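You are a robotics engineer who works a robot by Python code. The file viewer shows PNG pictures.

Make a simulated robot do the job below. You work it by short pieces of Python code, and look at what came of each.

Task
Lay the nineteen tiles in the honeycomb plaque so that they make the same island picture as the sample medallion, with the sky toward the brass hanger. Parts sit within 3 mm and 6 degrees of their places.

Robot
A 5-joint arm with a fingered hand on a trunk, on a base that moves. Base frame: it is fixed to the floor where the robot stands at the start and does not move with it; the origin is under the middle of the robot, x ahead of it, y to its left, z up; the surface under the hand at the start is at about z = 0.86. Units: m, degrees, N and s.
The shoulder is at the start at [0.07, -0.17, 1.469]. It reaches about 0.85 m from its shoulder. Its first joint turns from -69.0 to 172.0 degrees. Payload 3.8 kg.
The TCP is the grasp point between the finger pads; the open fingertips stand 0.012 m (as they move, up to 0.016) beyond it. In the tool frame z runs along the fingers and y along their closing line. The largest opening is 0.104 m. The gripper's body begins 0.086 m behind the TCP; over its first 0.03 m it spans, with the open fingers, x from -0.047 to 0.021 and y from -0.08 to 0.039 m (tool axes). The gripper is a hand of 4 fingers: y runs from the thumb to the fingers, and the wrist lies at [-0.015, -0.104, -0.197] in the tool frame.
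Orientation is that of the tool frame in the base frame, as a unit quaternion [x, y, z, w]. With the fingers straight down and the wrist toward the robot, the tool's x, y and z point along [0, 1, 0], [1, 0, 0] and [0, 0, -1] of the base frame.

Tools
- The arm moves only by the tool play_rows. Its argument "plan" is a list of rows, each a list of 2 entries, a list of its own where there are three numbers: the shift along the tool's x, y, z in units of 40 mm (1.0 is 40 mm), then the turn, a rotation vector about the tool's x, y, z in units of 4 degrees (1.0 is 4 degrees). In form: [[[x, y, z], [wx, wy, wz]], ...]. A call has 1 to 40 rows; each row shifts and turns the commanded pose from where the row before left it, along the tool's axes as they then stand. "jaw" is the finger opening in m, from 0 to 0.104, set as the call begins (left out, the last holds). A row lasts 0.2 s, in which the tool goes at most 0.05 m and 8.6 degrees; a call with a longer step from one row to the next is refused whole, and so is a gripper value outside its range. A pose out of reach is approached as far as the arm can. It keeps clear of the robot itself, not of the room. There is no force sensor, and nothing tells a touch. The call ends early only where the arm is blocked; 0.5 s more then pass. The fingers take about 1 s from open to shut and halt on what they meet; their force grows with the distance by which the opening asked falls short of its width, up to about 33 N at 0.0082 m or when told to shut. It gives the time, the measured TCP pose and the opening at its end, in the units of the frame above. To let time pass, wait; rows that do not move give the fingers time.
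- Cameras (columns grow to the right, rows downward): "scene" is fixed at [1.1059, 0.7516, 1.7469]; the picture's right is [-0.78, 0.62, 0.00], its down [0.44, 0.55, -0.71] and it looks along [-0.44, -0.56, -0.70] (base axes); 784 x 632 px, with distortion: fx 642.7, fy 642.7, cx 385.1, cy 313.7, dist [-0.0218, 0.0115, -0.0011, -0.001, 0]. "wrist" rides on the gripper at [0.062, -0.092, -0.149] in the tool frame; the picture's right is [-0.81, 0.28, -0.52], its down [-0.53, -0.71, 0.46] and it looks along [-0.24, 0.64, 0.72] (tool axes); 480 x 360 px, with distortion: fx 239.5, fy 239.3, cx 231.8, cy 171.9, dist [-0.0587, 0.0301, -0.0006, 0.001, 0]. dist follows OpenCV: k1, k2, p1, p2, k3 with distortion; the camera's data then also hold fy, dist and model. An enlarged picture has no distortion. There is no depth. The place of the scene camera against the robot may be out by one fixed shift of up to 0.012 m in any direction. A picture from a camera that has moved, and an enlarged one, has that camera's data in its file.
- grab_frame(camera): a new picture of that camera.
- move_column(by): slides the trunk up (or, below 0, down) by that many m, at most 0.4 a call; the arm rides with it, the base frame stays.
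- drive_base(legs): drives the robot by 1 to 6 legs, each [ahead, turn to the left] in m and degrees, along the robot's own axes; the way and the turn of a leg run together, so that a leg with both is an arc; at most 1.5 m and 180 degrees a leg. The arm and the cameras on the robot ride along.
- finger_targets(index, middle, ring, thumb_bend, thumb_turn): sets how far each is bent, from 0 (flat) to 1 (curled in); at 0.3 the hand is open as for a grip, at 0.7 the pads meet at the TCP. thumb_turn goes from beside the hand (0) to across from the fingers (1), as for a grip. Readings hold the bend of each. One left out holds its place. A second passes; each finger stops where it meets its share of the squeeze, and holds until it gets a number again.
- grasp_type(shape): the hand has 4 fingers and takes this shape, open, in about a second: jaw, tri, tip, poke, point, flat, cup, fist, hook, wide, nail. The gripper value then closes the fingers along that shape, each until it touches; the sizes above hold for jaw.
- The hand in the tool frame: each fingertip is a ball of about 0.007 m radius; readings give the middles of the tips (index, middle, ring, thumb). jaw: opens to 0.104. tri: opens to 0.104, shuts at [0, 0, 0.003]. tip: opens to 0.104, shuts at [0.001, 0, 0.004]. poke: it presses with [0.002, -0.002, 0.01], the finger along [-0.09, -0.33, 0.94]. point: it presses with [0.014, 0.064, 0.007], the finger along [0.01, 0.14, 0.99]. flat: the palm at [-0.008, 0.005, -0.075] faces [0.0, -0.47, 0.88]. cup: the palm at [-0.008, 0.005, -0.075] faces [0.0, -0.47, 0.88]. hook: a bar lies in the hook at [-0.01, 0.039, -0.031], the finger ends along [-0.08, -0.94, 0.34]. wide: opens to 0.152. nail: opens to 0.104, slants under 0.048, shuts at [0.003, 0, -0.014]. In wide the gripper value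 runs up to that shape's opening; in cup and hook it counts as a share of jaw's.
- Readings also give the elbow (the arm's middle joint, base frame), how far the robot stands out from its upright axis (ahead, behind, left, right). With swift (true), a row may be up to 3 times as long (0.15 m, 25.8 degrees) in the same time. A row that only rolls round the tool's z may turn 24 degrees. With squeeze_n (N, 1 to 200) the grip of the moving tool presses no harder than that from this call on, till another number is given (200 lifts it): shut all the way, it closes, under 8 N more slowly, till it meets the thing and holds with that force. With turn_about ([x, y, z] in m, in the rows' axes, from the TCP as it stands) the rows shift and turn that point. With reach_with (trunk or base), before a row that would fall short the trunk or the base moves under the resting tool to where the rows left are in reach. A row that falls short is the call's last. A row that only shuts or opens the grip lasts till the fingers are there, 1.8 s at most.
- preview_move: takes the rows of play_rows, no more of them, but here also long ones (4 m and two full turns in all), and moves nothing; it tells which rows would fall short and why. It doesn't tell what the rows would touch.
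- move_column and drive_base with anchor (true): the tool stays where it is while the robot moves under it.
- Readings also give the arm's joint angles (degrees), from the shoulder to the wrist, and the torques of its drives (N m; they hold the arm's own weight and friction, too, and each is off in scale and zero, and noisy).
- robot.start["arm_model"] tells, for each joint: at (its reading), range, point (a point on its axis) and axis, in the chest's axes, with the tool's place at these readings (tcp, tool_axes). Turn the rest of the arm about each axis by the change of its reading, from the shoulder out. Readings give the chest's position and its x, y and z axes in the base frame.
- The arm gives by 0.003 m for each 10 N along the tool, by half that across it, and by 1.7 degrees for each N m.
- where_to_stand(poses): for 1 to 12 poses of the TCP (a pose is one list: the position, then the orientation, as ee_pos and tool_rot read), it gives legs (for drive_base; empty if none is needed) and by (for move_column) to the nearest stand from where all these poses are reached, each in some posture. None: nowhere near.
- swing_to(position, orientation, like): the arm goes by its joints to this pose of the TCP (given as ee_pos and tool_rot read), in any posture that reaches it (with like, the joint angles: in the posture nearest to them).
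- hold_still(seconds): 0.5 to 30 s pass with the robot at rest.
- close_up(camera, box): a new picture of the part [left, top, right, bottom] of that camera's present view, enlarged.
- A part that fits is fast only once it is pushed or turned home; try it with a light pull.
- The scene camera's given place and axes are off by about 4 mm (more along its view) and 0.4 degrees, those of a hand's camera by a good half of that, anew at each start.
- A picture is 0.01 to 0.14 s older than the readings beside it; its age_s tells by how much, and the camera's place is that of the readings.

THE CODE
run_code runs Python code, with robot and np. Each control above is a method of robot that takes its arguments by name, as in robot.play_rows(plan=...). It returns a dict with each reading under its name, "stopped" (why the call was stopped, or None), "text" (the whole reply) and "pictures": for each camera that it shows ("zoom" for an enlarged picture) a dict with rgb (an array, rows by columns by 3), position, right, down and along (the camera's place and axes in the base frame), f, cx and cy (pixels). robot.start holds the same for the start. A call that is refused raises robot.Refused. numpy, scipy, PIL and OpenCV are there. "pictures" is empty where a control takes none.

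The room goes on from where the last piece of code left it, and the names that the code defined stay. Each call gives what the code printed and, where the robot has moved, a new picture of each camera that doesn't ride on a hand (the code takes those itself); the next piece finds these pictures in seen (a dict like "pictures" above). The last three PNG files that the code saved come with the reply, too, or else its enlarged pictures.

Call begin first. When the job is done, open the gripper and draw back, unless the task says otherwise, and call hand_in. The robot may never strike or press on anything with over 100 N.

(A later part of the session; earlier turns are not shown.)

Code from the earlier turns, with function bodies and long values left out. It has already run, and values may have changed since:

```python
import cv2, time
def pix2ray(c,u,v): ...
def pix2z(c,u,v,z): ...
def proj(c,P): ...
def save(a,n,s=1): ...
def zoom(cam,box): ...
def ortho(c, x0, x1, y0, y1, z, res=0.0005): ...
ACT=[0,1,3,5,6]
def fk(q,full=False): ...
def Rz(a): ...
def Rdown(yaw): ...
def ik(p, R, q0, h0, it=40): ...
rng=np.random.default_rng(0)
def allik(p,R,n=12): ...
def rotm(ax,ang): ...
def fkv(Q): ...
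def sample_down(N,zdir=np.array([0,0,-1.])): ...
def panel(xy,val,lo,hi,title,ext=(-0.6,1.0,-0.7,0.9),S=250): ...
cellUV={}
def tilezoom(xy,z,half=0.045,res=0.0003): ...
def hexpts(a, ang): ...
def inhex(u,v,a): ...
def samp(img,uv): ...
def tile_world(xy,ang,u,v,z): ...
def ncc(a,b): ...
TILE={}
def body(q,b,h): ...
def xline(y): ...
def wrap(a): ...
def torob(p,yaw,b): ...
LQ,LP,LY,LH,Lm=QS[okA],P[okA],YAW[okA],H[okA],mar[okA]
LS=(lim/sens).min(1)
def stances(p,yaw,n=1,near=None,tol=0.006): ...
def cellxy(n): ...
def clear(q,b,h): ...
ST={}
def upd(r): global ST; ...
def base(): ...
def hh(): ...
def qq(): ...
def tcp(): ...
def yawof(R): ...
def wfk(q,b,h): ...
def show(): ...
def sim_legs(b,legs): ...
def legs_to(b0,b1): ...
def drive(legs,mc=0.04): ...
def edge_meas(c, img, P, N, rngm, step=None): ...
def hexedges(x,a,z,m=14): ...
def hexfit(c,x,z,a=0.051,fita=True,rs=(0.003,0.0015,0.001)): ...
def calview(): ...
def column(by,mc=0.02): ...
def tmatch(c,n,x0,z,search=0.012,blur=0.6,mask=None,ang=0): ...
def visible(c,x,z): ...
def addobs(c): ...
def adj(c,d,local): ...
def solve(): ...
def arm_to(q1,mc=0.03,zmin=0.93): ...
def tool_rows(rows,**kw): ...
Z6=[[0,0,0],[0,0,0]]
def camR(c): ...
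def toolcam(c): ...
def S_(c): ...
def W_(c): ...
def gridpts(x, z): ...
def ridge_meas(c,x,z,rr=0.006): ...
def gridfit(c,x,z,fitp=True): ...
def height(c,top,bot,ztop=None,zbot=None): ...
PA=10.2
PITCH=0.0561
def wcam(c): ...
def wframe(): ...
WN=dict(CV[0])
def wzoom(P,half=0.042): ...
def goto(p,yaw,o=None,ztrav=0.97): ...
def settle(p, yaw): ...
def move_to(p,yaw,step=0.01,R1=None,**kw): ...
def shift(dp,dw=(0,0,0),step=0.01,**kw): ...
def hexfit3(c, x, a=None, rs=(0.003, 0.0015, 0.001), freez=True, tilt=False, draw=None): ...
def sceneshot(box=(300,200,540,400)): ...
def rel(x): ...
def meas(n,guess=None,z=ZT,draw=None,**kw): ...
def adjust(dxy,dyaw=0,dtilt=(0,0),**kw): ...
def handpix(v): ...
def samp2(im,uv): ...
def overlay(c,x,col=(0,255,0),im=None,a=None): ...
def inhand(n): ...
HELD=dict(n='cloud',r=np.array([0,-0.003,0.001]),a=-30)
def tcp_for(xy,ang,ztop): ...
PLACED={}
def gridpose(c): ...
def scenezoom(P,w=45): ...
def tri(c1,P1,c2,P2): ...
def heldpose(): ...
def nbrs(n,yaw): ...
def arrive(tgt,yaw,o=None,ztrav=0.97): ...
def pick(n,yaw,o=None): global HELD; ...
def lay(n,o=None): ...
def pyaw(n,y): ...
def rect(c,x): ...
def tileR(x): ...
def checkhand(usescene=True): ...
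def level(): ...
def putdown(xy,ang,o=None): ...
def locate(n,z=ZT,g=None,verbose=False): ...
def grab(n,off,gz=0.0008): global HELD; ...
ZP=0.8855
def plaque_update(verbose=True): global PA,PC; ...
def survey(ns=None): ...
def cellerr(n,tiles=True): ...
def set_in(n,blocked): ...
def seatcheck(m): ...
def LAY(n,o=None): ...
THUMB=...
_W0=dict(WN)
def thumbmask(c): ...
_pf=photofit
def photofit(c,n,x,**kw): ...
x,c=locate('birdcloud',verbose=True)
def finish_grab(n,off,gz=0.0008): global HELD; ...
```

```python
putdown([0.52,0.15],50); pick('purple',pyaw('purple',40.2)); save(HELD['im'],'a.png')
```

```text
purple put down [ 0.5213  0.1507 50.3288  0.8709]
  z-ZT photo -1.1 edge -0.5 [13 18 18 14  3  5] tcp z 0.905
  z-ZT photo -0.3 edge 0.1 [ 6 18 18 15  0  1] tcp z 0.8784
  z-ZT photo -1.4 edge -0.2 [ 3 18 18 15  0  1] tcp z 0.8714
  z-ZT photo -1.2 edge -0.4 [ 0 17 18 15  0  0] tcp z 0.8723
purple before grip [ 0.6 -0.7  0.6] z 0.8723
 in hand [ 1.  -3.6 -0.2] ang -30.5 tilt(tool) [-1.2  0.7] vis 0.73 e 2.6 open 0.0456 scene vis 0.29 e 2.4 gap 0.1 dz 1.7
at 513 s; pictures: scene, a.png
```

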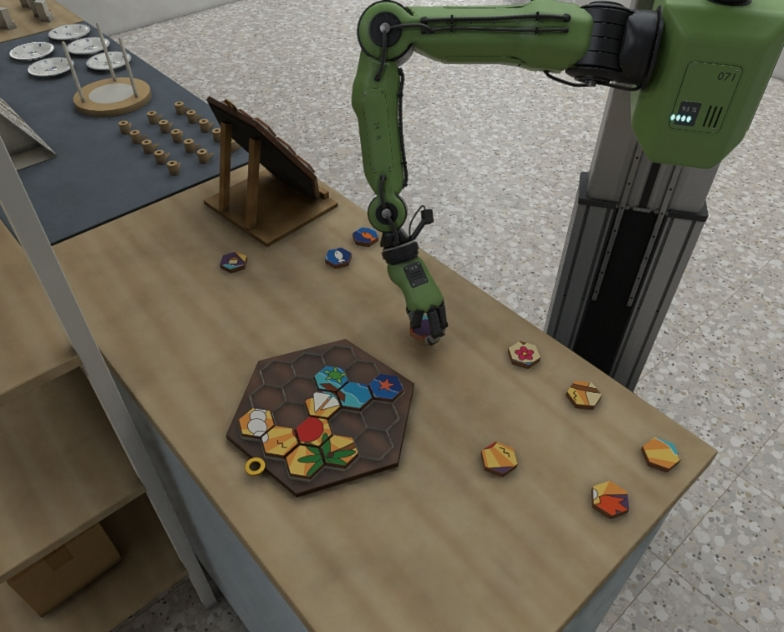

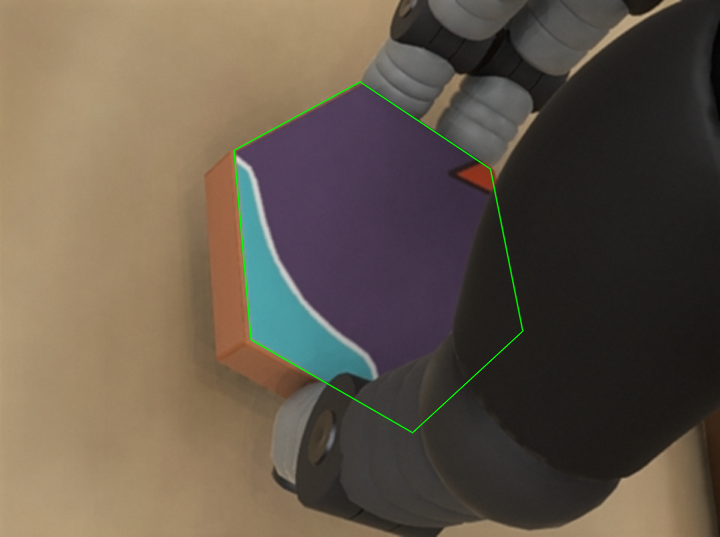

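```python
LAY('purple')
pick('bird2',145.5); survey(); putdown([0.52,0.15],40)
```

```text
in hand [ 0.3 -3.1 -0.1] ang -29.9 tilt(tool) [-4.2  1.7] vis 0.74 e 4.4 open 0.0461 scene vis 0.39 e 5.0 gap 2.1 dz -0.2
 cell-tile mm [ -1.7   0.3 -30.8] deg -0.8 | ridges 52 [-0.9  1.3 -0.1 -0.2] 
 cell-tile mm [  0.2   0.6 -31.1] deg 0.3 | ridges 45 [-0.9 -1.2  1.  -0.1] turtle [-0.  -0.9] sail [ 0.4 -0.7] hull [ 0.  -0.5] 
 cell-tile mm [  0.4   0.9 -11.3] deg 0.3 | ridges 43 [-0.2  1.1 -0.1 -0.1] turtle [0.2 1.2] sail [0.3 1.2] hull [0.2 1.3] 
 cell-tile mm [ -0.5  -0.3 -12.1] deg -0.4 | ridges 43 [-1.4  0.4  0.8  0.1] turtle [-0.8  0.5] sail [-0.6  0.8] hull [-0.9  0.8] 
 cell-tile mm [-0.5 -0.2 -6.4] deg -0.3 | ridges 39 [-0.7  0.2  0.4  0.1] turtle [-0.2  0.2] sail [-0.1  0.4] hull [-0.3  0.4] 
purple LAID blocked [] off [-0.4  1.2] 0.5 tilt [-0.2  0.1] e 1.5
  z-ZT photo 1.1 edge 0.9 [18 12 13  0 10 14] tcp z 0.9047
  z-ZT photo -0.7 edge 0.3 [18 12 15  0  0 17] tcp z 0.8777
  z-ZT photo -4.9 edge 0.1 [18 12 15  0  0 14] tcp z 0.8728
  z-ZT photo -1.6 edge 0.0 [18 11 14  0  0 15] tcp z 0.8714
  z-ZT photo -5.0 edge 0.1 [18 15 15  0  0 13] tcp z 0.8713
bird2 before grip [ 0.2 -0.3  1.2] z 0.8713
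 in hand [-0.2 -2.3  1.2] ang 30.3 tilt(tool) [3.5 2.3] vis 0.74 e 12.8 open 0.0468 scene vis 0.62 e 10.1 gap 0.8 dz 3.2
 plaque shift [ 0. -0.] -0.04 n 53 total [1.2 1.2]
 scene: cloud [0.4 0.4] 0.5; leaf [0.3 0.4] 0.6; palm [-0.6 -0.3] -0.0; sun [ 0.3 -0. ] 0.3; hull [ 0.4 -0.5] -0.2; star [ 0.1 -0.3] -0.0; turtle [-0.3 -0.1] 0.8; sail [ 0.2 -0.1] 0.2; birdcloud [-0.1 -0.6] -0.1; purple [0.1 0.4] 0.4
bird2 put down [ 0.5191  0.1486 40.6013  0.8724]
at 564 s; pictures: scene, lay_purple.png
```

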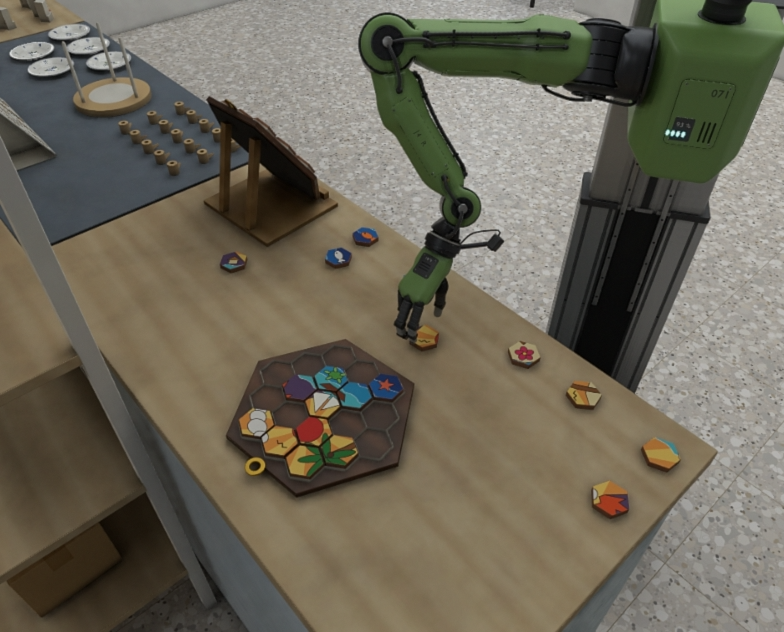

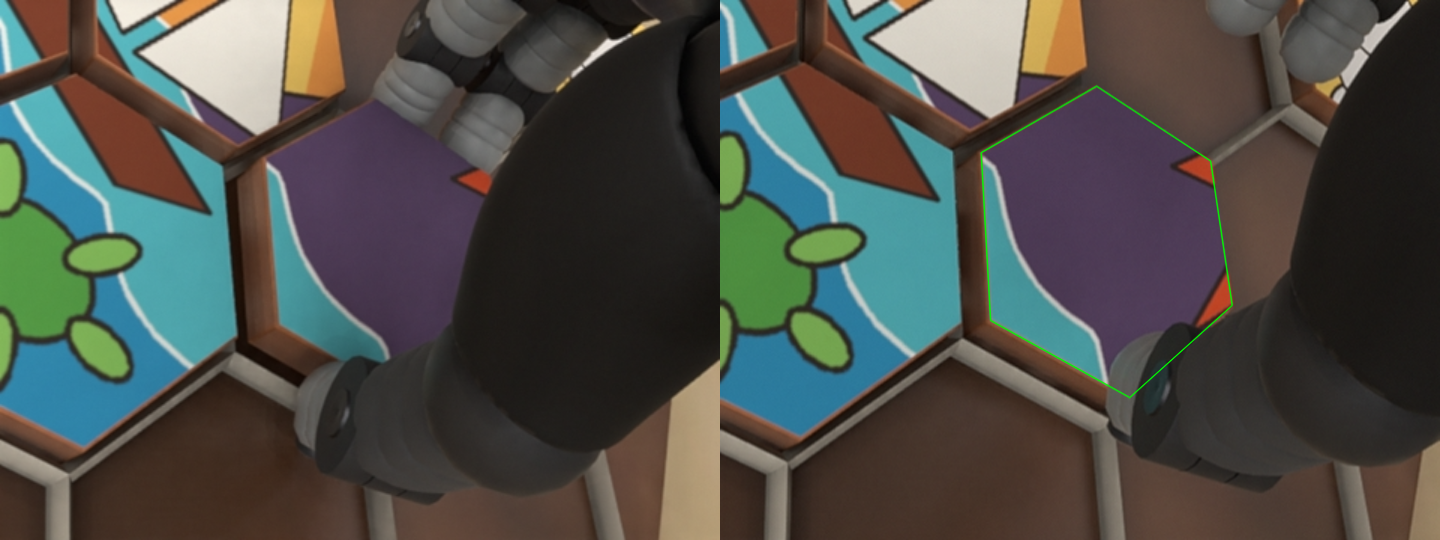

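```python
assert 'purple' in PLACED and abs(TILE['bird2'][2]-40)<6 and ST['opening']>0.06
pick('bird2',pyaw('bird2',40.2)); save(HELD['im'],'a.png')
```

```text
z-ZT photo 0.8 edge 0.6 [17 17 18 15  4 18] tcp z 0.9059
  z-ZT photo -0.5 edge -0.9 [15 16 18  9  0  0] tcp z 0.8766
  z-ZT photo -0.2 edge -0.8 [17 17 18 10  0  1] tcp z 0.8721
bird2 before grip [-0.2 -1.   0.5] z 0.8721
 in hand [-0.2 -5.3 -0.4] ang -29.6 tilt(tool) [-1.2  0.7] vis 0.69 e 3.1 open 0.0456 scene vis 0.30 e 3.5 gap 0.1 dz 1.7
at 576 s; pictures: scene, a.png
```

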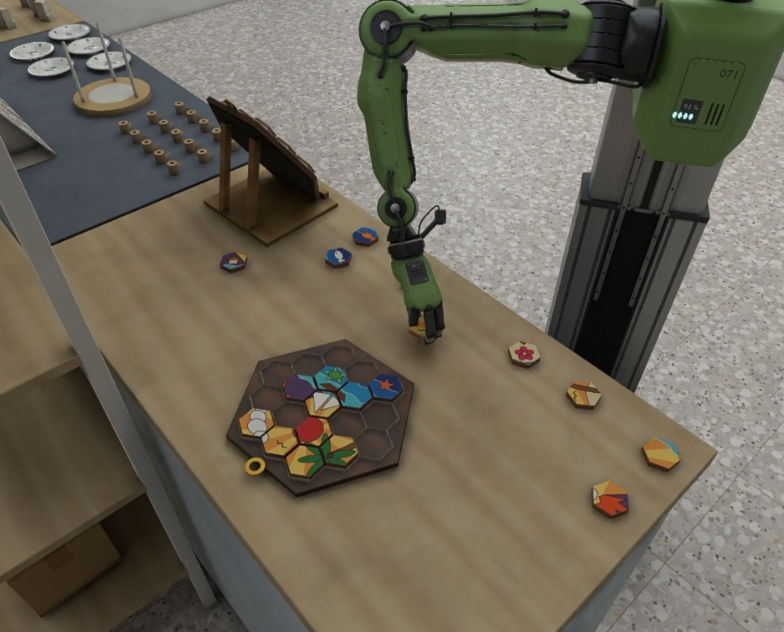

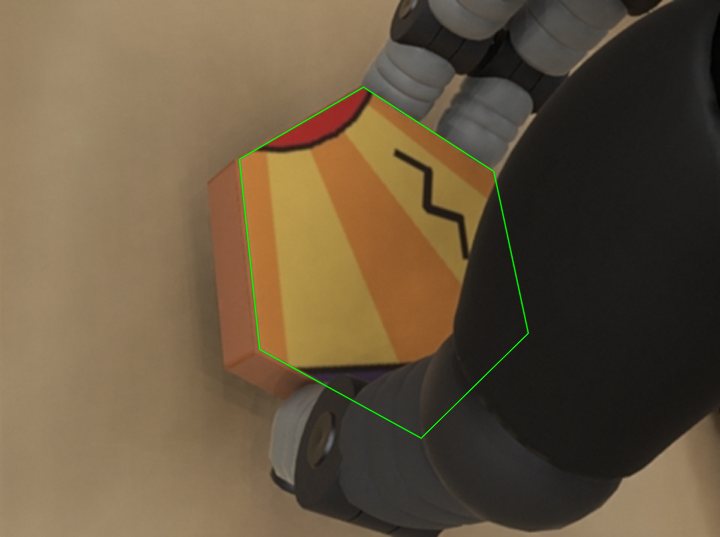

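```python
LAY('bird2')
pick('yfish',pyaw('yfish',-19.8)); survey()
```

```text
in hand [-0.7 -5.   0.1] ang -30.3 tilt(tool) [2.3 1.2] vis 0.68 e 5.5 open 0.0462 scene vis 0.43 e 5.7 gap 1.0 dz -1.0
 cell-tile mm [ -1.    0.8 -29.9] deg 0.6 | ridges 34 [ 0.5  0.4  1.2 -0. ] sail [1.1 0.6] sun [1.4 1. ] palm [1.4 1.3] 
 cell-tile mm [ -0.3   0.2 -33.3] deg 0.1 | ridges 35 [-0.6  0.   0.4  0.1] sail [-0.3 -0.1] sun [-0.2  0.2] palm [-0.2  0.3] 
 cell-tile mm [  0.1  -0.5 -16.2] deg 0.0 | ridges 35 [-0.8  1.3 -0.1  0.1] sail [-0.6  1.1] sun [-0.6  1.2] palm [-0.7  1.3] 
 cell-tile mm [ -0.5  -0.4 -12.7] deg 0.0 | ridges 36 [-0.5  0.7  0.3  0.1] sail [-0.1  0.6] sun [-0.1  0.8] palm [-0.2  0.9] 
bird2 LAID blocked ['birdcloud', 'purple'] off [-0.7  1.7] -0.4 tilt [ 0.3 -0. ] e 1.8
  z-ZT photo -0.1 edge -0.7 [18 18 13  5 18 18] tcp z 0.9063
  z-ZT photo 0.1 edge 0.2 [18 18 14  0  1 17] tcp z 0.8778
  z-ZT photo -0.6 edge -0.3 [18 18 13  0  0 16] tcp z 0.8715
  z-ZT photo -0.1 edge 0.4 [18 18 14  0  0 16] tcp z 0.8728
yfish before grip [ 0.2 -1.6  0.5] z 0.8728
 in hand [ 0.5 -2.7  0.9] ang 30.4 tilt(tool) [1.3 0.8] vis 0.74 e 6.7 open 0.0459 scene vis 0.67 e 7.6 gap 1.2 dz -0.8
 plaque shift [-0.1  0. ] 0.06 n 61 total [1.1 1.3]
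 scene: cloud [0.5 0.2] 0.5; leaf [0.5 0.3] 0.6; palm [-0.4 -0.3] -0.1; sun [ 0.5 -0.1] 0.3; hull [ 0.5 -0.5] -0.3; star [ 0.2 -0.3] -0.1; turtle [-0.2 -0.1] 0.7; sail [ 0.3 -0.2] 0.1; birdcloud [-0.  -0.7] -0.1; purple [-0.1  0. ] 0.2; bird2 [-0.2 -0.2] -0.2
at 612 s; pictures: scene, lay_bird2.png
```

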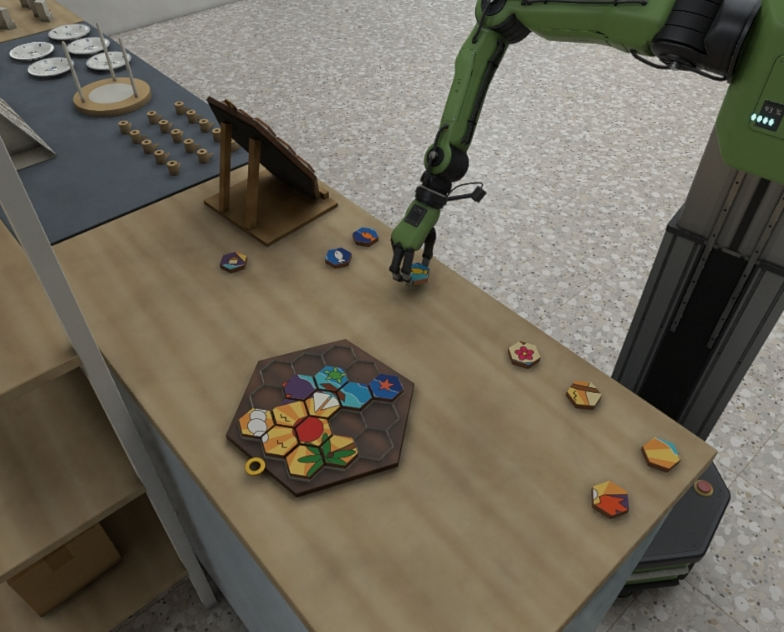

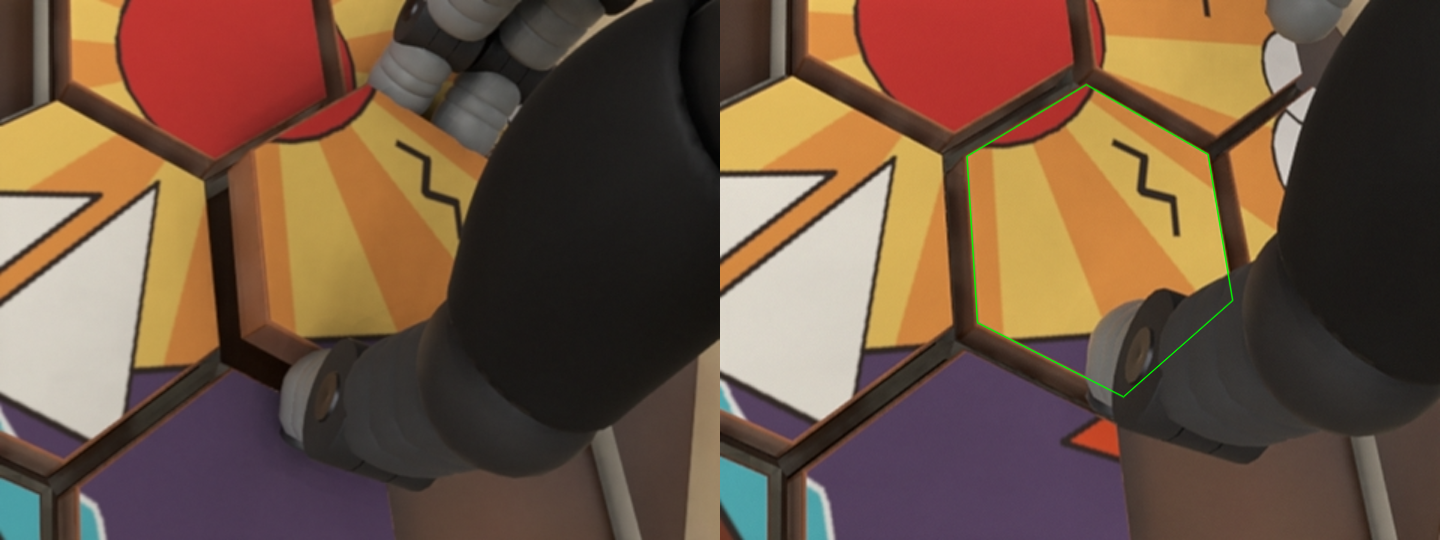

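```python
LAY('yfish')
pick('trunk',pyaw('trunk',40.2)); survey(); LAY('trunk')
```

```text
Traceback (most recent call last):
  File "code38", line 58, in lay
    arrive(tgt,yaw,o); checkhand(); set_in(n,blocked)
    ~~~~~~^^^^^^^^^^^
  File "code38", line 4, in arrive
    o=goto(tgt,yaw,o,ztrav); q,h=settle(tgt,yaw); arm_to(q,mc=0.015); column(h-hh(),mc=0.012); return o
  File "code26", line 27, in goto
    if min(c0,ca(b1))>=min(c1,ca(b0)): drive(legs,mc=0.025); arm_to(q1,mc=0.02)
                                                             ~~~~~~^^^^^^^^^^^^
  File "code20", line 10, in arm_to
    return upd(robot.swing_to(position=p.tolist(),orientation=Rot.from_matrix(R).as_quat().tolist(),like=[float(v) for v in q1]))
               ~~~~~~~~~~~~~~^^^^^^^^^^^^^^^^^^^^^^^^^^^^^^^^^^^^^^^^^^^^^^^^^^^^^^^^^^^^^^^^^^^^^^^^^^^^^^^^^^^^^^^^^^^^^^^^^^^
Refused: it found no way there; nothing moved
at 620 s; pictures: scene
```

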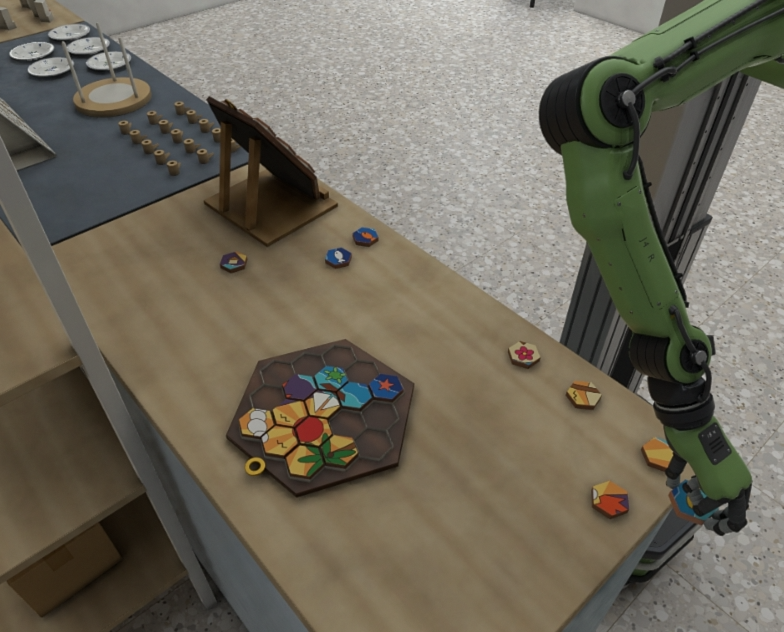

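```python
show(); tgt,yaw=tcp_for(cellxy('yfish'),PA,ZP+0.03); oo=stances(tgt,yaw,near=base(),n=3); print(tgt,yaw); [print(o) for o in oo]
o=oo[0]
for t in np.linspace(0,1,6): print(wfk(qq()+(o['q']-qq())*t,base(),hh())[0])
```

```text
t 619.6 tcp [0.5309 0.6775 1.0002] yaw 84.4 tilt [-0.1  0. ] open 0.0464 base [ 0.0257  0.3863 86.8987] h 1.4839 q [-52.9  79.8  96.9  -8.5  81.9] tq [ 2.69  9.81 -0.42  0.21  0.04]
[0.7348 0.0752 0.9164] -20.134169546127115
{'b': array([ 0.026 ,  0.3878, 87.0096]), 'q': array([-61.1728,  46.7698,   0.    ,  17.8128,   0.    ,  20.0866, 144.2746]), 'h': np.float64(1.3949540846625237), 'S': np.float64(0.01155995126837919), 'ce': np.float64(0.23715780903508235)}
{'b': array([ 0.0235,  0.3906, 87.4263]), 'q': array([-61.5241,  46.7103,   0.    ,  16.0642,   0.    ,  21.9305, 144.7726]), 'h': np.float64(1.386191697026785), 'S': np.float64(0.010994266585302196), 'ce': np.float64(0.2371578060488029)}
{'b': array([ 0.0231,  0.4091, 84.421 ]), 'q': array([-61.9718,  48.8584,   0.    ,  16.5735,   0.    ,  22.7759, 143.9735]), 'h': np.float64(1.3775244797569628), 'S': np.float64(0.01082725945980157), 'ce': np.float64(0.23715780407183865)}
[0.5309 0.6763 0.9998]
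[0.619  0.5984 0.9641]
[0.6893 0.49   0.9429]
[0.7345 0.3589 0.9406]
[0.7499 0.2156 0.9608]
[0.7338 0.0723 1.0054]
at 620 s; pictures: none, as the robot has not moved
```

```python
_arm_to=arm_to
def pathlow(qa,qb): return min(fk(qa+(qb-qa)*t)[0][2] for t in np.linspace(0,1,12))
def arm_to(q1,mc=0.03,zmin=0.93):
    q0=qq(); ends=min(fk(q0)[0][2],fk(q1)[0][2])
    if pathlow(q0,q1)>ends-0.035: return _arm_to(q1,mc,zmin)
    best=None
    for k in range(400):
        t=rng.uniform(0.15,0.85,7); qv=q0+(q1-q0)*t; low=min(pathlow(q0,qv),pathlow(qv,q1))
        tilt=np.degrees(np.arccos(-fk(qv)[1][2,2])); scv=min(low,ends-0.01)-0.0005*tilt
        if (best is None or scv>best[0]) and clear(qv,base(),hh())[0]>0.06: best=(scv,qv,low,tilt)
    print(' via',best[1][ACT].round(),'low',best[2]+hh(),'tilt',round(best[3]))
    _arm_to(best[1],mc,zmin); return _arm_to(q1,mc,zmin)
LAY('yfish')
```

```text
via [-57.  75.  47.   3. 130.] low 0.9876065346994508 tilt 6
 in hand [-0.6 -1.8  2.2] ang 29.8 tilt(tool) [2.2 0. ] vis 0.72 e 6.4 open 0.0461 scene vis 0.99 e 8.2 gap 0.4 dz -2.6
 cell-tile mm [ -1.9   3.1 -27.2] deg 0.7 | ridges 17 [-2.3  1.2  1.8  0.1] turtle [-1.5  0.7] purple [-1.2  0.2] sail [-1.   1.1] 
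 cell-tile mm [  0.6  -0.4 -24. ] deg -0.1 | ridges 20 [-1.6  1.1  0.5  0.1] turtle [-1.3  0.9] purple [-1.2  0.6] sail [-1.1  1. ] 
 cell-tile mm [  0.2   0.5 -12.6] deg -0.1 | ridges 19 [-2.3  2.2  0.   0.1] turtle [-2.1  2.1] purple [-2.1  1.9] sail [-2.   2.1] 
 cell-tile mm [ 0.4 -0.  -3.7] deg -0.1 | ridges 18 [-2.4  1.5  0.1  0.1] turtle [-2.2  1.4] purple [-2.1  1.3] sail [-2.1  1.5] 
yfish LAID blocked [] off [-2.5  2.5] -0.2 tilt [-0.2 -0.7] e 4.2
at 631 s; pictures: scene, lay_yfish.png
```

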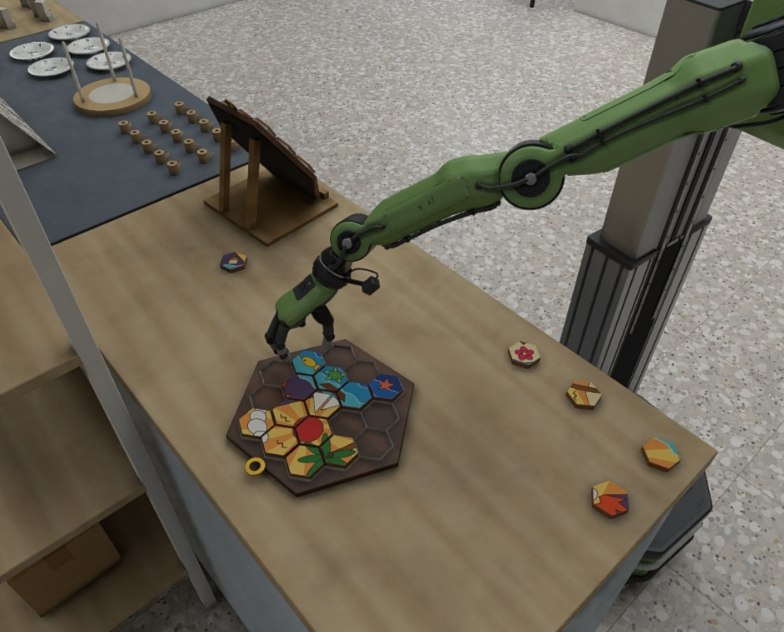

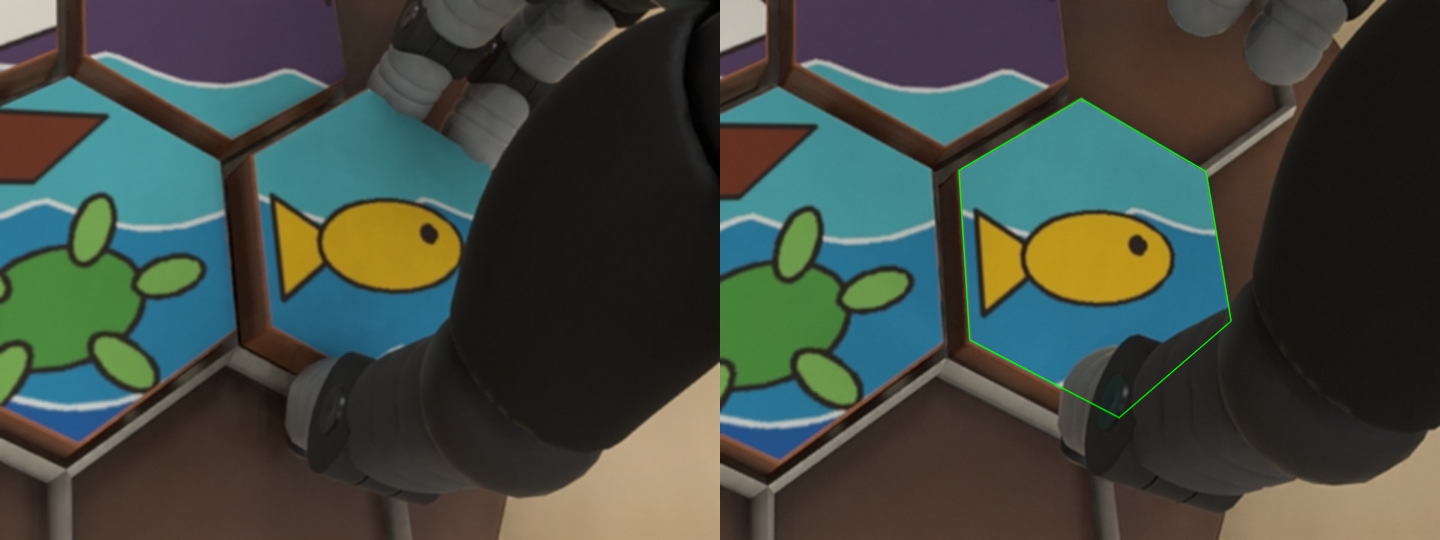

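```python
pick('trunk',pyaw('trunk',40.2)); survey(); LAY('trunk')
pick('flower',pyaw('flower',-19.8)); survey()
```

```text
via [-55.  78.  58.   2. 123.] low 1.000233787397629 tilt 3
  z-ZT photo -0.0 edge -0.2 [15 17 18  8  2 12] tcp z 0.9054
  z-ZT photo -0.9 edge -0.9 [10 17 18  7  0  0] tcp z 0.8757
  z-ZT photo -0.3 edge -0.5 [12 17 18  6  0  0] tcp z 0.8732
  z-ZT photo 0.2 edge 0.0 [14 17 18  7  0  0] tcp z 0.8727
trunk before grip [ 1.2 -1.9  0.5] z 0.8727
 in hand [ 1.2 -3.2  0.5] ang -29.7 tilt(tool) [1.4 0.7] vis 0.74 e 6.4 open 0.0457 scene vis 0.74 e 9.6 gap 0.6 dz -2.3
 plaque shift [ 0.1 -0. ] 0.01 n 53 total [1.2 1.3]
 scene: cloud [0.4 0.2] 0.4; leaf [0.4 0.3] 0.5; palm [-0.5 -0.4] -0.1; sun [ 0.4 -0.1] 0.3; hull [ 0.5 -0.5] -0.3; star [ 0.1 -0.3] -0.1; turtle [-0.3 -0.1] 0.7; sail [ 0.2 -0.2] 0.1; birdcloud [-0.1 -0.7] -0.1; purple [-0.2  0. ] 0.2; bird2 [-0.3 -0.2] -0.3; yfish [-0.3  0.2] -0.1
 in hand [ 0.4 -2.9  0.9] ang -29.9 tilt(tool) [0.1 0.8] vis 0.72 e 4.8 open 0.0455 scene vis 0.27 e 6.9 gap 0.9 dz -0.8
 cell-tile mm [ -0.9  -0.  -29.3] deg 0.3 | ridges 17 [-1.2  0.8  0.9 -0. ] 
 cell-tile mm [ -0.7   0.8 -11.5] deg 0.3 | ridges 15 [-1.6  0.1  1.5  0.1] 
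 cell-tile mm [  0.7  -0.6 -10. ] deg 0.4 | ridges 15 [-2.4  1.3  0.4  0.2] 
 cell-tile mm [ -1.3   0.6 -10.7] deg -0.2 | ridges 15 [-1.1  0.   0.7  0.2] 
 cell-tile mm [  0.3  -0.4 -10.5] deg -0.3 | ridges 14 [-0.7 -0.7  0.3  0.1] 
 cell-tile mm [ 0.2 -0.7 -5.9] deg -0.4 | 
trunk LAID blocked [] off [ 0.4 -0.5] 0.6 tilt [0.4 0.4] e 3.0
  z-ZT photo -0.9 edge -0.9 [14 18 11  0 12 14] tcp z 0.9045
  z-ZT photo 0.2 edge 1.0 [13 18 14  0  1 16] tcp z 0.8774
  z-ZT photo -2.0 edge -0.8 [15 18 15  0  0 17] tcp z 0.8718
flower before grip [-0.4 -1.   0.5] z 0.8718
 in hand [ 0.9 -4.5 -1.3] ang 29.6 tilt(tool) [-0.4  1.9] vis 0.71 e 8.5 open 0.0461 scene vis 0.80 e 6.9 gap 0.1 dz 3.6
 plaque shift [ 0.1 -0. ] -0.11 n 47 total [1.4 1.3]
 scene: cloud [0.3 0.4] 0.6; leaf [0.1 0.5] 0.7; palm [-0.8 -0.3] 0.0; sun [ 0.2 -0. ] 0.4; hull [ 0.3 -0.6] -0.1; star [-0.1 -0.4] 0.0; turtle [-0.4 -0.2] 0.9; sail [ 0.1 -0.2] 0.2; birdcloud [-0.3 -0.6] -0.0; purple [-0.2  0.1] 0.4; bird2 [-0.4 -0.1] -0.2; yfish [-0.2  0.2] -0.0; trunk [-0.5 -0.2] 0.6
at 689 s; pictures: scene, lay_trunk.png
```

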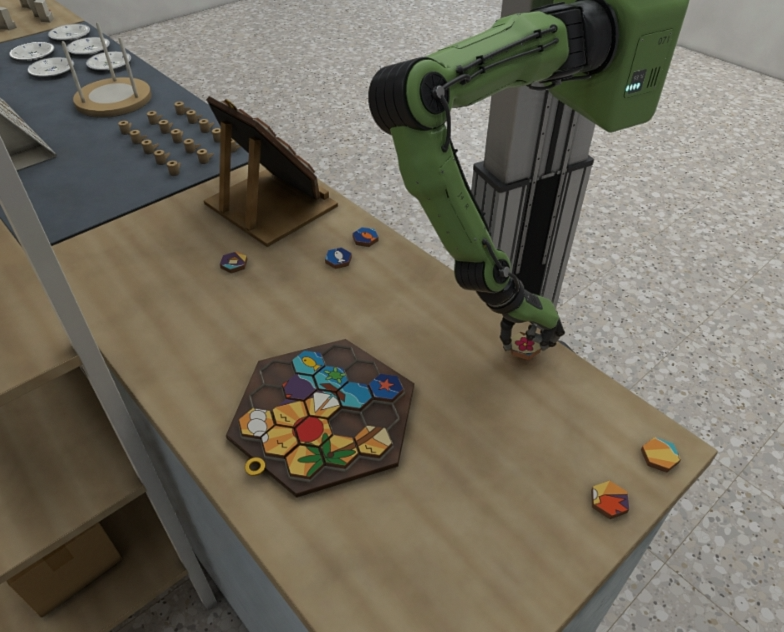

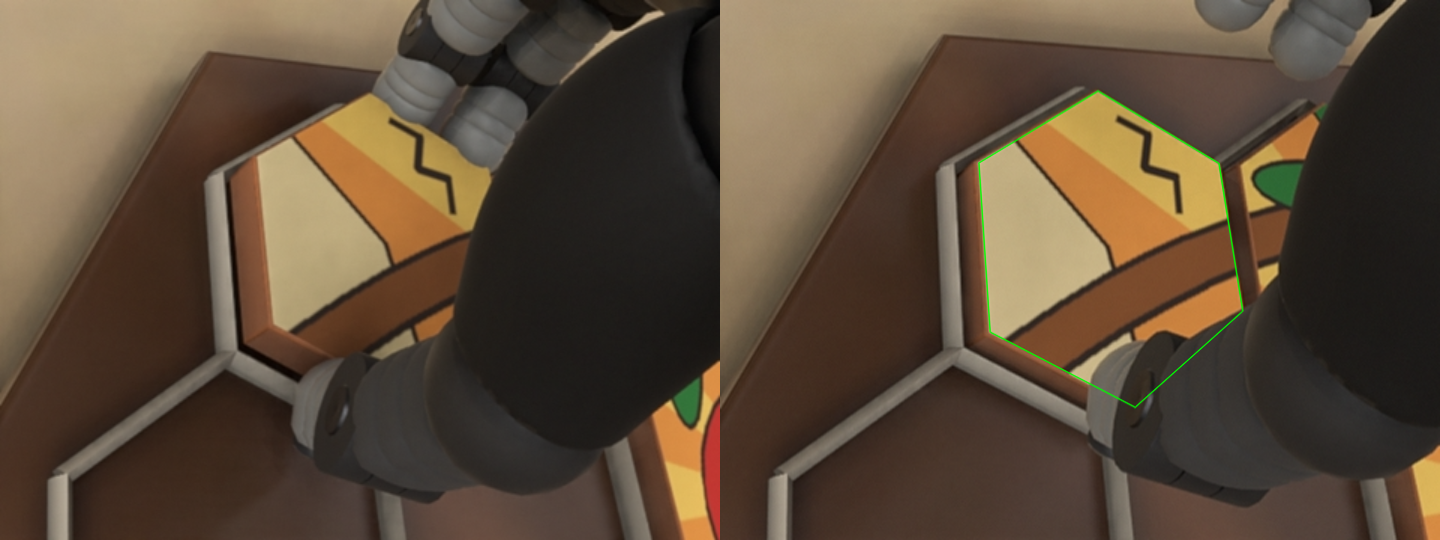

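```python
_ch=checkhand
def checkhand():
    cp=toolcam(WN)['position']; r=HELD['r']; HELD['r']=cp+(r-cp)*(HELD['z0']-cp[2])/(r[2]-cp[2]); _ch(usescene=False)
LAY('flower')
pick('rays',pyaw('rays',40.2)); survey(); save(HELD['im'],'a.png')
```

```text
in hand [-0.1 -3.3  0.5] ang 29.6 tilt(tool) [0.  1.4] vis 0.72 e 8.3 open 0.0456 
 cell-tile mm [ -2.7   3.1 -28.4] deg -0.2 | ridges 14 [-1.5  2.5 -0.1 -0.1] trunk [-1.   2.2] palm [-0.8  2. ] leaf [-0.9  2. ] 
 cell-tile mm [ -1.7   0.  -27.4] deg 0.1 | trunk [-1.7  1.7] palm [-1.9  1.9] leaf [-2.   2.1] 
 cell-tile mm [ -0.9  -0.2 -12.7] deg 0.1 | ridges 17 [-2.8  1.8  0.7  0.1] trunk [-2.6  1.3] palm [-2.6  1.4] leaf [-2.6  1.5] 
 cell-tile mm [  0.    0.3 -10.3] deg 0.1 | ridges 18 [-3.2  1.4  0.1  0.2] trunk [-3.3  1.2] palm [-3.4  1.3] leaf [-3.6  1.5] 
 cell-tile mm [ 1.2 -0.1 -8. ] deg 0.1 | ridges 18 [-1.8  2.   2.8  0.1] trunk [-0.2  0.7] palm [0.5 0.6] leaf [0.8 0.6] 
 cell-tile mm [ 1.  -0.8 -4.4] deg 0.1 | ridges 18 [-3.8  2.5  2.2  0.3] trunk [-2.5  1.1] palm [-2.1  1. ] leaf [-1.8  1. ] 
flower LAID blocked [] off [-1.4  0.1] 0.2 tilt [ 0.2 -0.8] e 3.6
 via [-60.  80.  63.  -2. 124.] low 0.9955341471829966 tilt 1
  z-ZT photo -0.2 edge 0.0 [16 18 14 15  3 13] tcp z 0.9049
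  z-ZT photo 0.4 edge 0.5 [15 18 13 14  0  0] tcp z 0.8781
  z-ZT photo -0.1 edge -0.0 [16 18 14 15  0  0] tcp z 0.8728
rays before grip [ 0.6 -0.9  0.7] z 0.8728
 in hand [ 0.9 -3.7  0.7] ang -29.7 tilt(tool) [1.5 1.4] vis 0.74 e 5.1 open 0.0447 
 plaque shift [-0.1 -0. ] 0.09 n 47 total [1.2 1.2]
 scene: cloud [0.4 0.3] 0.5; leaf [0.4 0.4] 0.6; palm [-0.5 -0.3] -0.1; sun [ 0.4 -0.1] 0.3; hull [ 0.4 -0.5] -0.2; star [ 0.1 -0.3] -0.1; turtle [-0.3 -0.1] 0.8; sail [ 0.2 -0.1] 0.1; birdcloud [-0.1 -0.7] -0.1; purple [-0.2  0.1] 0.3; bird2 [-0.3 -0.2] -0.3; yfish [-0.2  0.2] -0.1; trunk [-0.2 -0.2] 0.5; flower [ 0.1 -0.3] 0.3
at 729 s; pictures: scene, lay_flower.png, a.png
```

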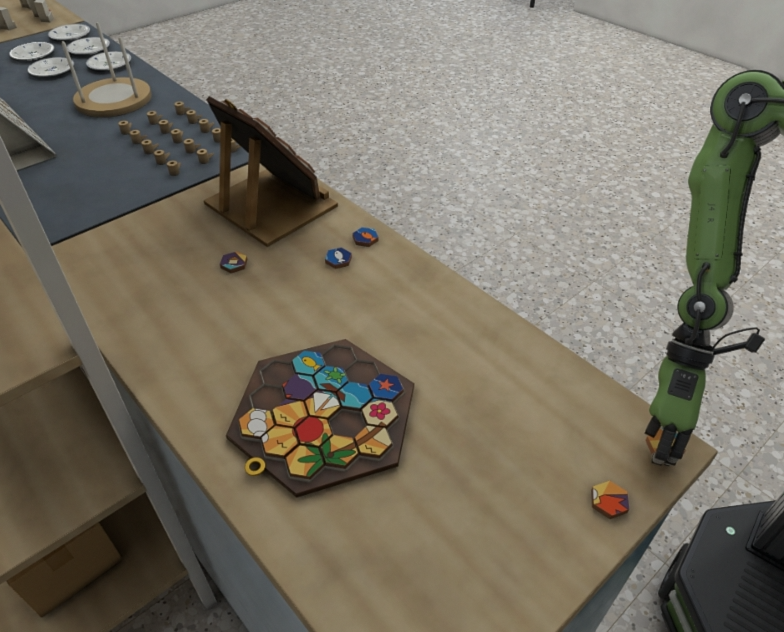

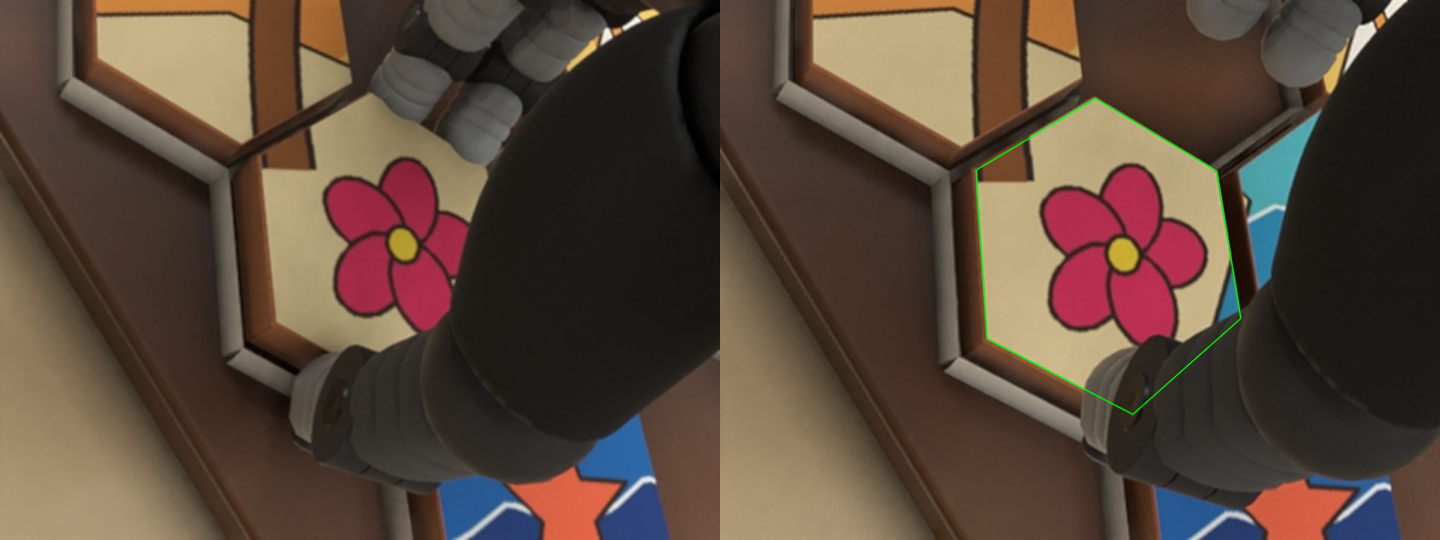

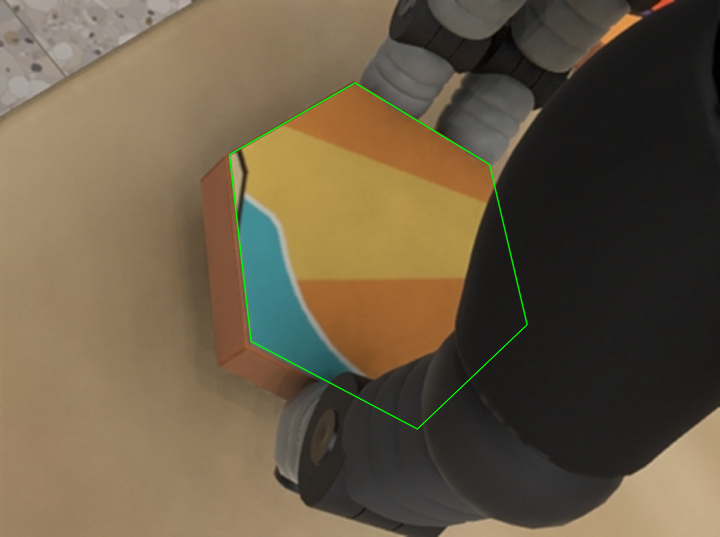

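```python
def cellerr(n,tiles=True):
    w=wframe(); g=gridpose(w); A=[np.eye(3)/0.0013]; B=[np.zeros(3)]; txt=''; da=0
    c0=np.r_[cellxy(n),ZP]
    if g is not None and g[2]>=12:
        x,z,k=g; e=tile_world(x[:2],x[2],[cellUV[n][0]*PITCH],[cellUV[n][1]*PITCH],z+0.0095)[0]-c0; sg=0.0005*np.sqrt(60/min(k,80))
        A.append(np.eye(3)/sg); B.append(e/sg); txt+='ridges %d %s '%(k,(e*1e3).round(1))
    P,a=heldpose(); hp=proj(w,P)
    cand=[m for m in PLACED if visible(w,PLACED[m],ZP) and np.linalg.norm(proj(w,[*PLACED[m][:2],ZP])-hp)>62]
    for m in sorted(cand,key=lambda m:np.linalg.norm(PLACED[m][:2]-(P[:2]+w['position'][:2])/2))[:4]:
        x,fr,ee=photofit(wzoom([*PLACED[m][:2],ZP]),m,[*PLACED[m],ZP],tilt=False,freez=False)
        e=x[:2]-PLACED[m][:2]
        if ee<12 and np.abs(e).max()<0.006:
            d=x[[0,1,3]]-w['position']; A.append(np.c_[np.eye(2),-d[:2]/d[2]]/0.0003); B.append(e/0.0003); txt+='%s %s '%(m,(e*1e3).round(1))
    e=np.linalg.lstsq(np.vstack(A),np.concatenate(B),rcond=None)[0]; d=c0+e-P
    print(' cell-tile mm',(d*1000).round(1),'deg',round(wrap(PA-a),1),'| e',(e*1e3).round(1),txt)
    return d,wrap(PA-a)
LAY('rays')
pick('volcano',10.6); survey(); putdown([0.52,0.15],0)
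```

```text
in hand [-0.1 -3.5  0.7] ang -29.5 tilt(tool) [0.6 0.6] vis 0.72 e 4.4 open 0.0452 
 cell-tile mm [ -0.6   0.7 -30.8] deg -0.4 | e [-0.1  0.1  0.6] flower [-0.   0.1] trunk [0.3 0.4] 
 cell-tile mm [ -1.1   1.5 -15.6] deg -0.2 | e [-0.6  0.9 -0.1] flower [-0.6  0.9] trunk [-0.7  0.8] 
 cell-tile mm [  0.1  -0.3 -14.1] deg -0.2 | e [-0.3  0.5  0.4] flower [-0.3  0.6] trunk [0.  0.7] 
 cell-tile mm [ -0.2  -0.4 -12.9] deg -0.2 | e [0.2 1.  0.6] flower [0.4 1.1] trunk [0.6 1.2] 
rays LAID blocked ['palm', 'hull'] off [-1.3  1.2] 1.0 tilt [-1.8  1.6] e 2.2
  z-ZT photo -0.4 edge -0.8 [15 18 13 17 14  4] tcp z 0.9049
  z-ZT photo 0.2 edge 0.3 [ 0 16 13 17 16  0] tcp z 0.8775
  z-ZT photo -0.2 edge -0.2 [ 0 17 11 16 15  0] tcp z 0.8724
volcano before grip [ 1.  -0.8  0.4] z 0.8724
 in hand [ 1.4 -2.4  0.4] ang -90.0 tilt(tool) [0.1 0. ] vis 0.76 e 7.4 open 0.0466 
 plaque shift [-0.  0.] 0.01 n 45 total [1.2 1.2]
 scene: cloud [0.4 0.2] 0.5; leaf [0.4 0.3] 0.6; palm [-0.5 -0.3] -0.1; sun [ 0.4 -0.1] 0.3; hull [ 0.5 -0.5] -0.2; star [ 0.1 -0.3] -0.1; turtle [-0.3 -0.1] 0.8; sail [ 0.2 -0.1] 0.1; birdcloud [-0.1 -0.7] -0.1; purple [-0.2  0. ] 0.3; bird2 [-0.3 -0.2] -0.3; yfish [-0.2  0.2] -0.1; trunk [-0.2 -0.2] 0.5; flower [ 0.1 -0.3] 0.3; rays [0.1 0.3] 0.2
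volcano put down [0.5202 0.1506 0.1697 0.8715]
at 785 s; pictures: scene, lay_rays.png
```

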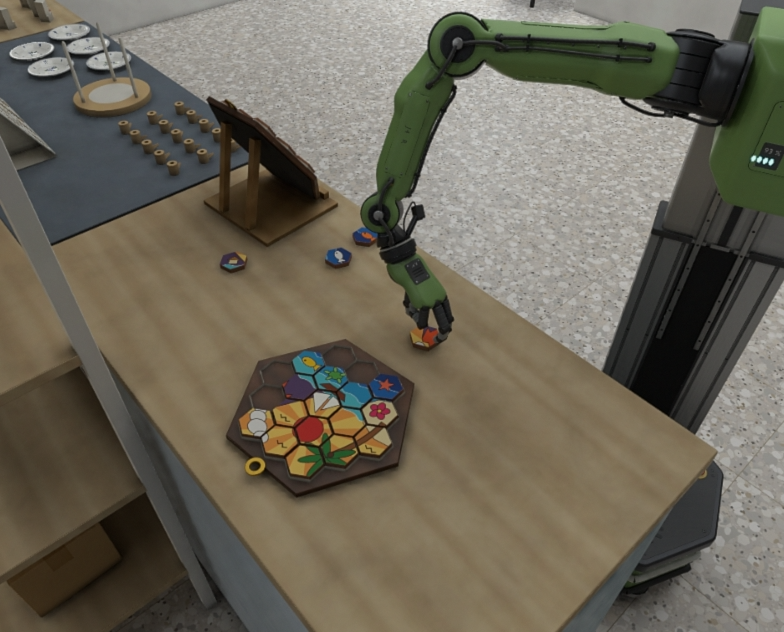

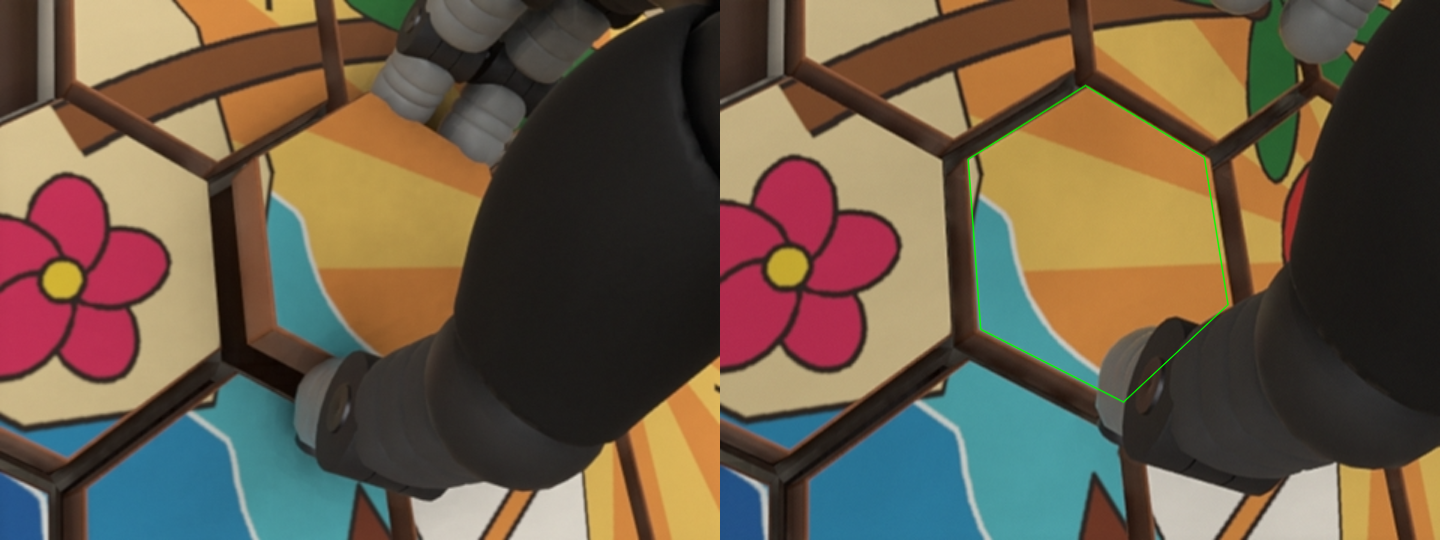

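```python
def stance_all(p,yaw,lib,tol=0.03,ymin=-0.6):
    Q_,P_,Y_=lib; th=yaw-Y_; c,s_=np.cos(np.radians(th)),np.sin(np.radians(th))
    bx=p[0]-(c*P_[:,0]-s_*P_[:,1]); by=p[1]-(s_*P_[:,0]+c*P_[:,1]); d=bx-xline(by)
    k=np.where((d<0.002)&(d>-tol)&(by>ymin)&(by<1.1))[0]; out=[]
    for i in rng.permutation(k)[:1200]:
        b=np.array([bx[i],by[i],wrap(th[i])]); h=p[2]-P_[i,2]; ce,ct=clear(Q_[i],b,h)
        if ct>0.03: out.append((min(ce,clear(Q_[i],b,h+0.05)[0],clear(Q_[i],b,h+0.1)[0]),i,b,h))
    return sorted(out,key=lambda t:-t[0])
for n,ys in (('hut',(-102,-42,18,78)),('wfish',(-49.4,10.6,70.6)),('ofish',(-82.6,-22.6,37.4))):
  for y in ys:
    out=stance_all([*TILE[n][:2],0.873],y,(LQ,LP,LY))
    print(n,y,len(out),[(round(c_,3),b.round(2).tolist(),round(h,2),LQ[i][ACT].round().tolist(),round(LS[i]*1000)) for c_,i,b,h in out[:2]])
```

```text
hut -102 0 []
hut -42 0 []
hut 18 1200 [(np.float64(-0.036), [0.02, 0.21, 47.5], np.float64(1.2), [-53.0, 77.0, 12.0, 60.0, 101.0], 5), (np.float64(-0.037), [0.03, 0.21, 47.95], np.float64(1.22), [-52.0, 75.0, 13.0, 59.0, 99.0], 6)]
hut 78 1200 [(np.float64(-0.023), [0.06, -0.59, 78.47], np.float64(1.26), [-53.0, 102.0, 83.0, 6.0, 103.0], 28), (np.float64(-0.023), [0.06, -0.56, 74.59], np.float64(1.25), [-52.0, 106.0, 85.0, 7.0, 103.0], 27)]
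wfish -49.4 28 [(np.float64(0.037), [0.01, 0.44, 65.35], np.float64(1.36), [-63.0, 43.0, 18.0, 18.0, 149.0], 6), (np.float64(0.037), [0.02, 0.45, 61.78], np.float64(1.36), [-62.0, 45.0, 19.0, 18.0, 147.0], 8)]
wfish 10.6 1200 [(np.float64(0.031), [0.04, -0.12, 45.73], np.float64(1.35), [-33.0, 41.0, 125.0, -66.0, 66.0], 13), (np.float64(0.031), [0.03, -0.15, 48.33], np.float64(1.35), [-31.0, 40.0, 124.0, -68.0, 67.0], 14)]
wfish 70.6 1200 [(np.float64(-0.026), [0.03, 0.26, 59.67], np.float64(1.36), [-59.0, 51.0, 21.0, 78.0, 42.0], 15), (np.float64(-0.026), [0.03, 0.28, 58.01], np.float64(1.32), [-59.0, 54.0, 16.0, 84.0, 43.0], 12)]
ofish -82.6 0 []
ofish -22.6 1200 [(np.float64(0.022), [-0.0, 0.45, 5.24], np.float64(1.3), [-58.0, 96.0, 74.0, 0.0, 119.0], 30), (np.float64(0.022), [0.02, 0.45, -14.94], np.float64(1.2), [-57.0, 126.0, 84.0, 0.0, 132.0], 25)]
ofish 37.4 1200 [(np.float64(0.034), [0.0, 0.49, 8.08], np.float64(1.03), [-52.0, 104.0, 15.0, 93.0, 81.0], 1), (np.float64(0.034), [0.01, 0.49, 10.81], np.float64(1.08), [-54.0, 98.0, 16.0, 90.0, 77.0], 1)]
at 785 s; pictures: none, as the robot has not moved
```

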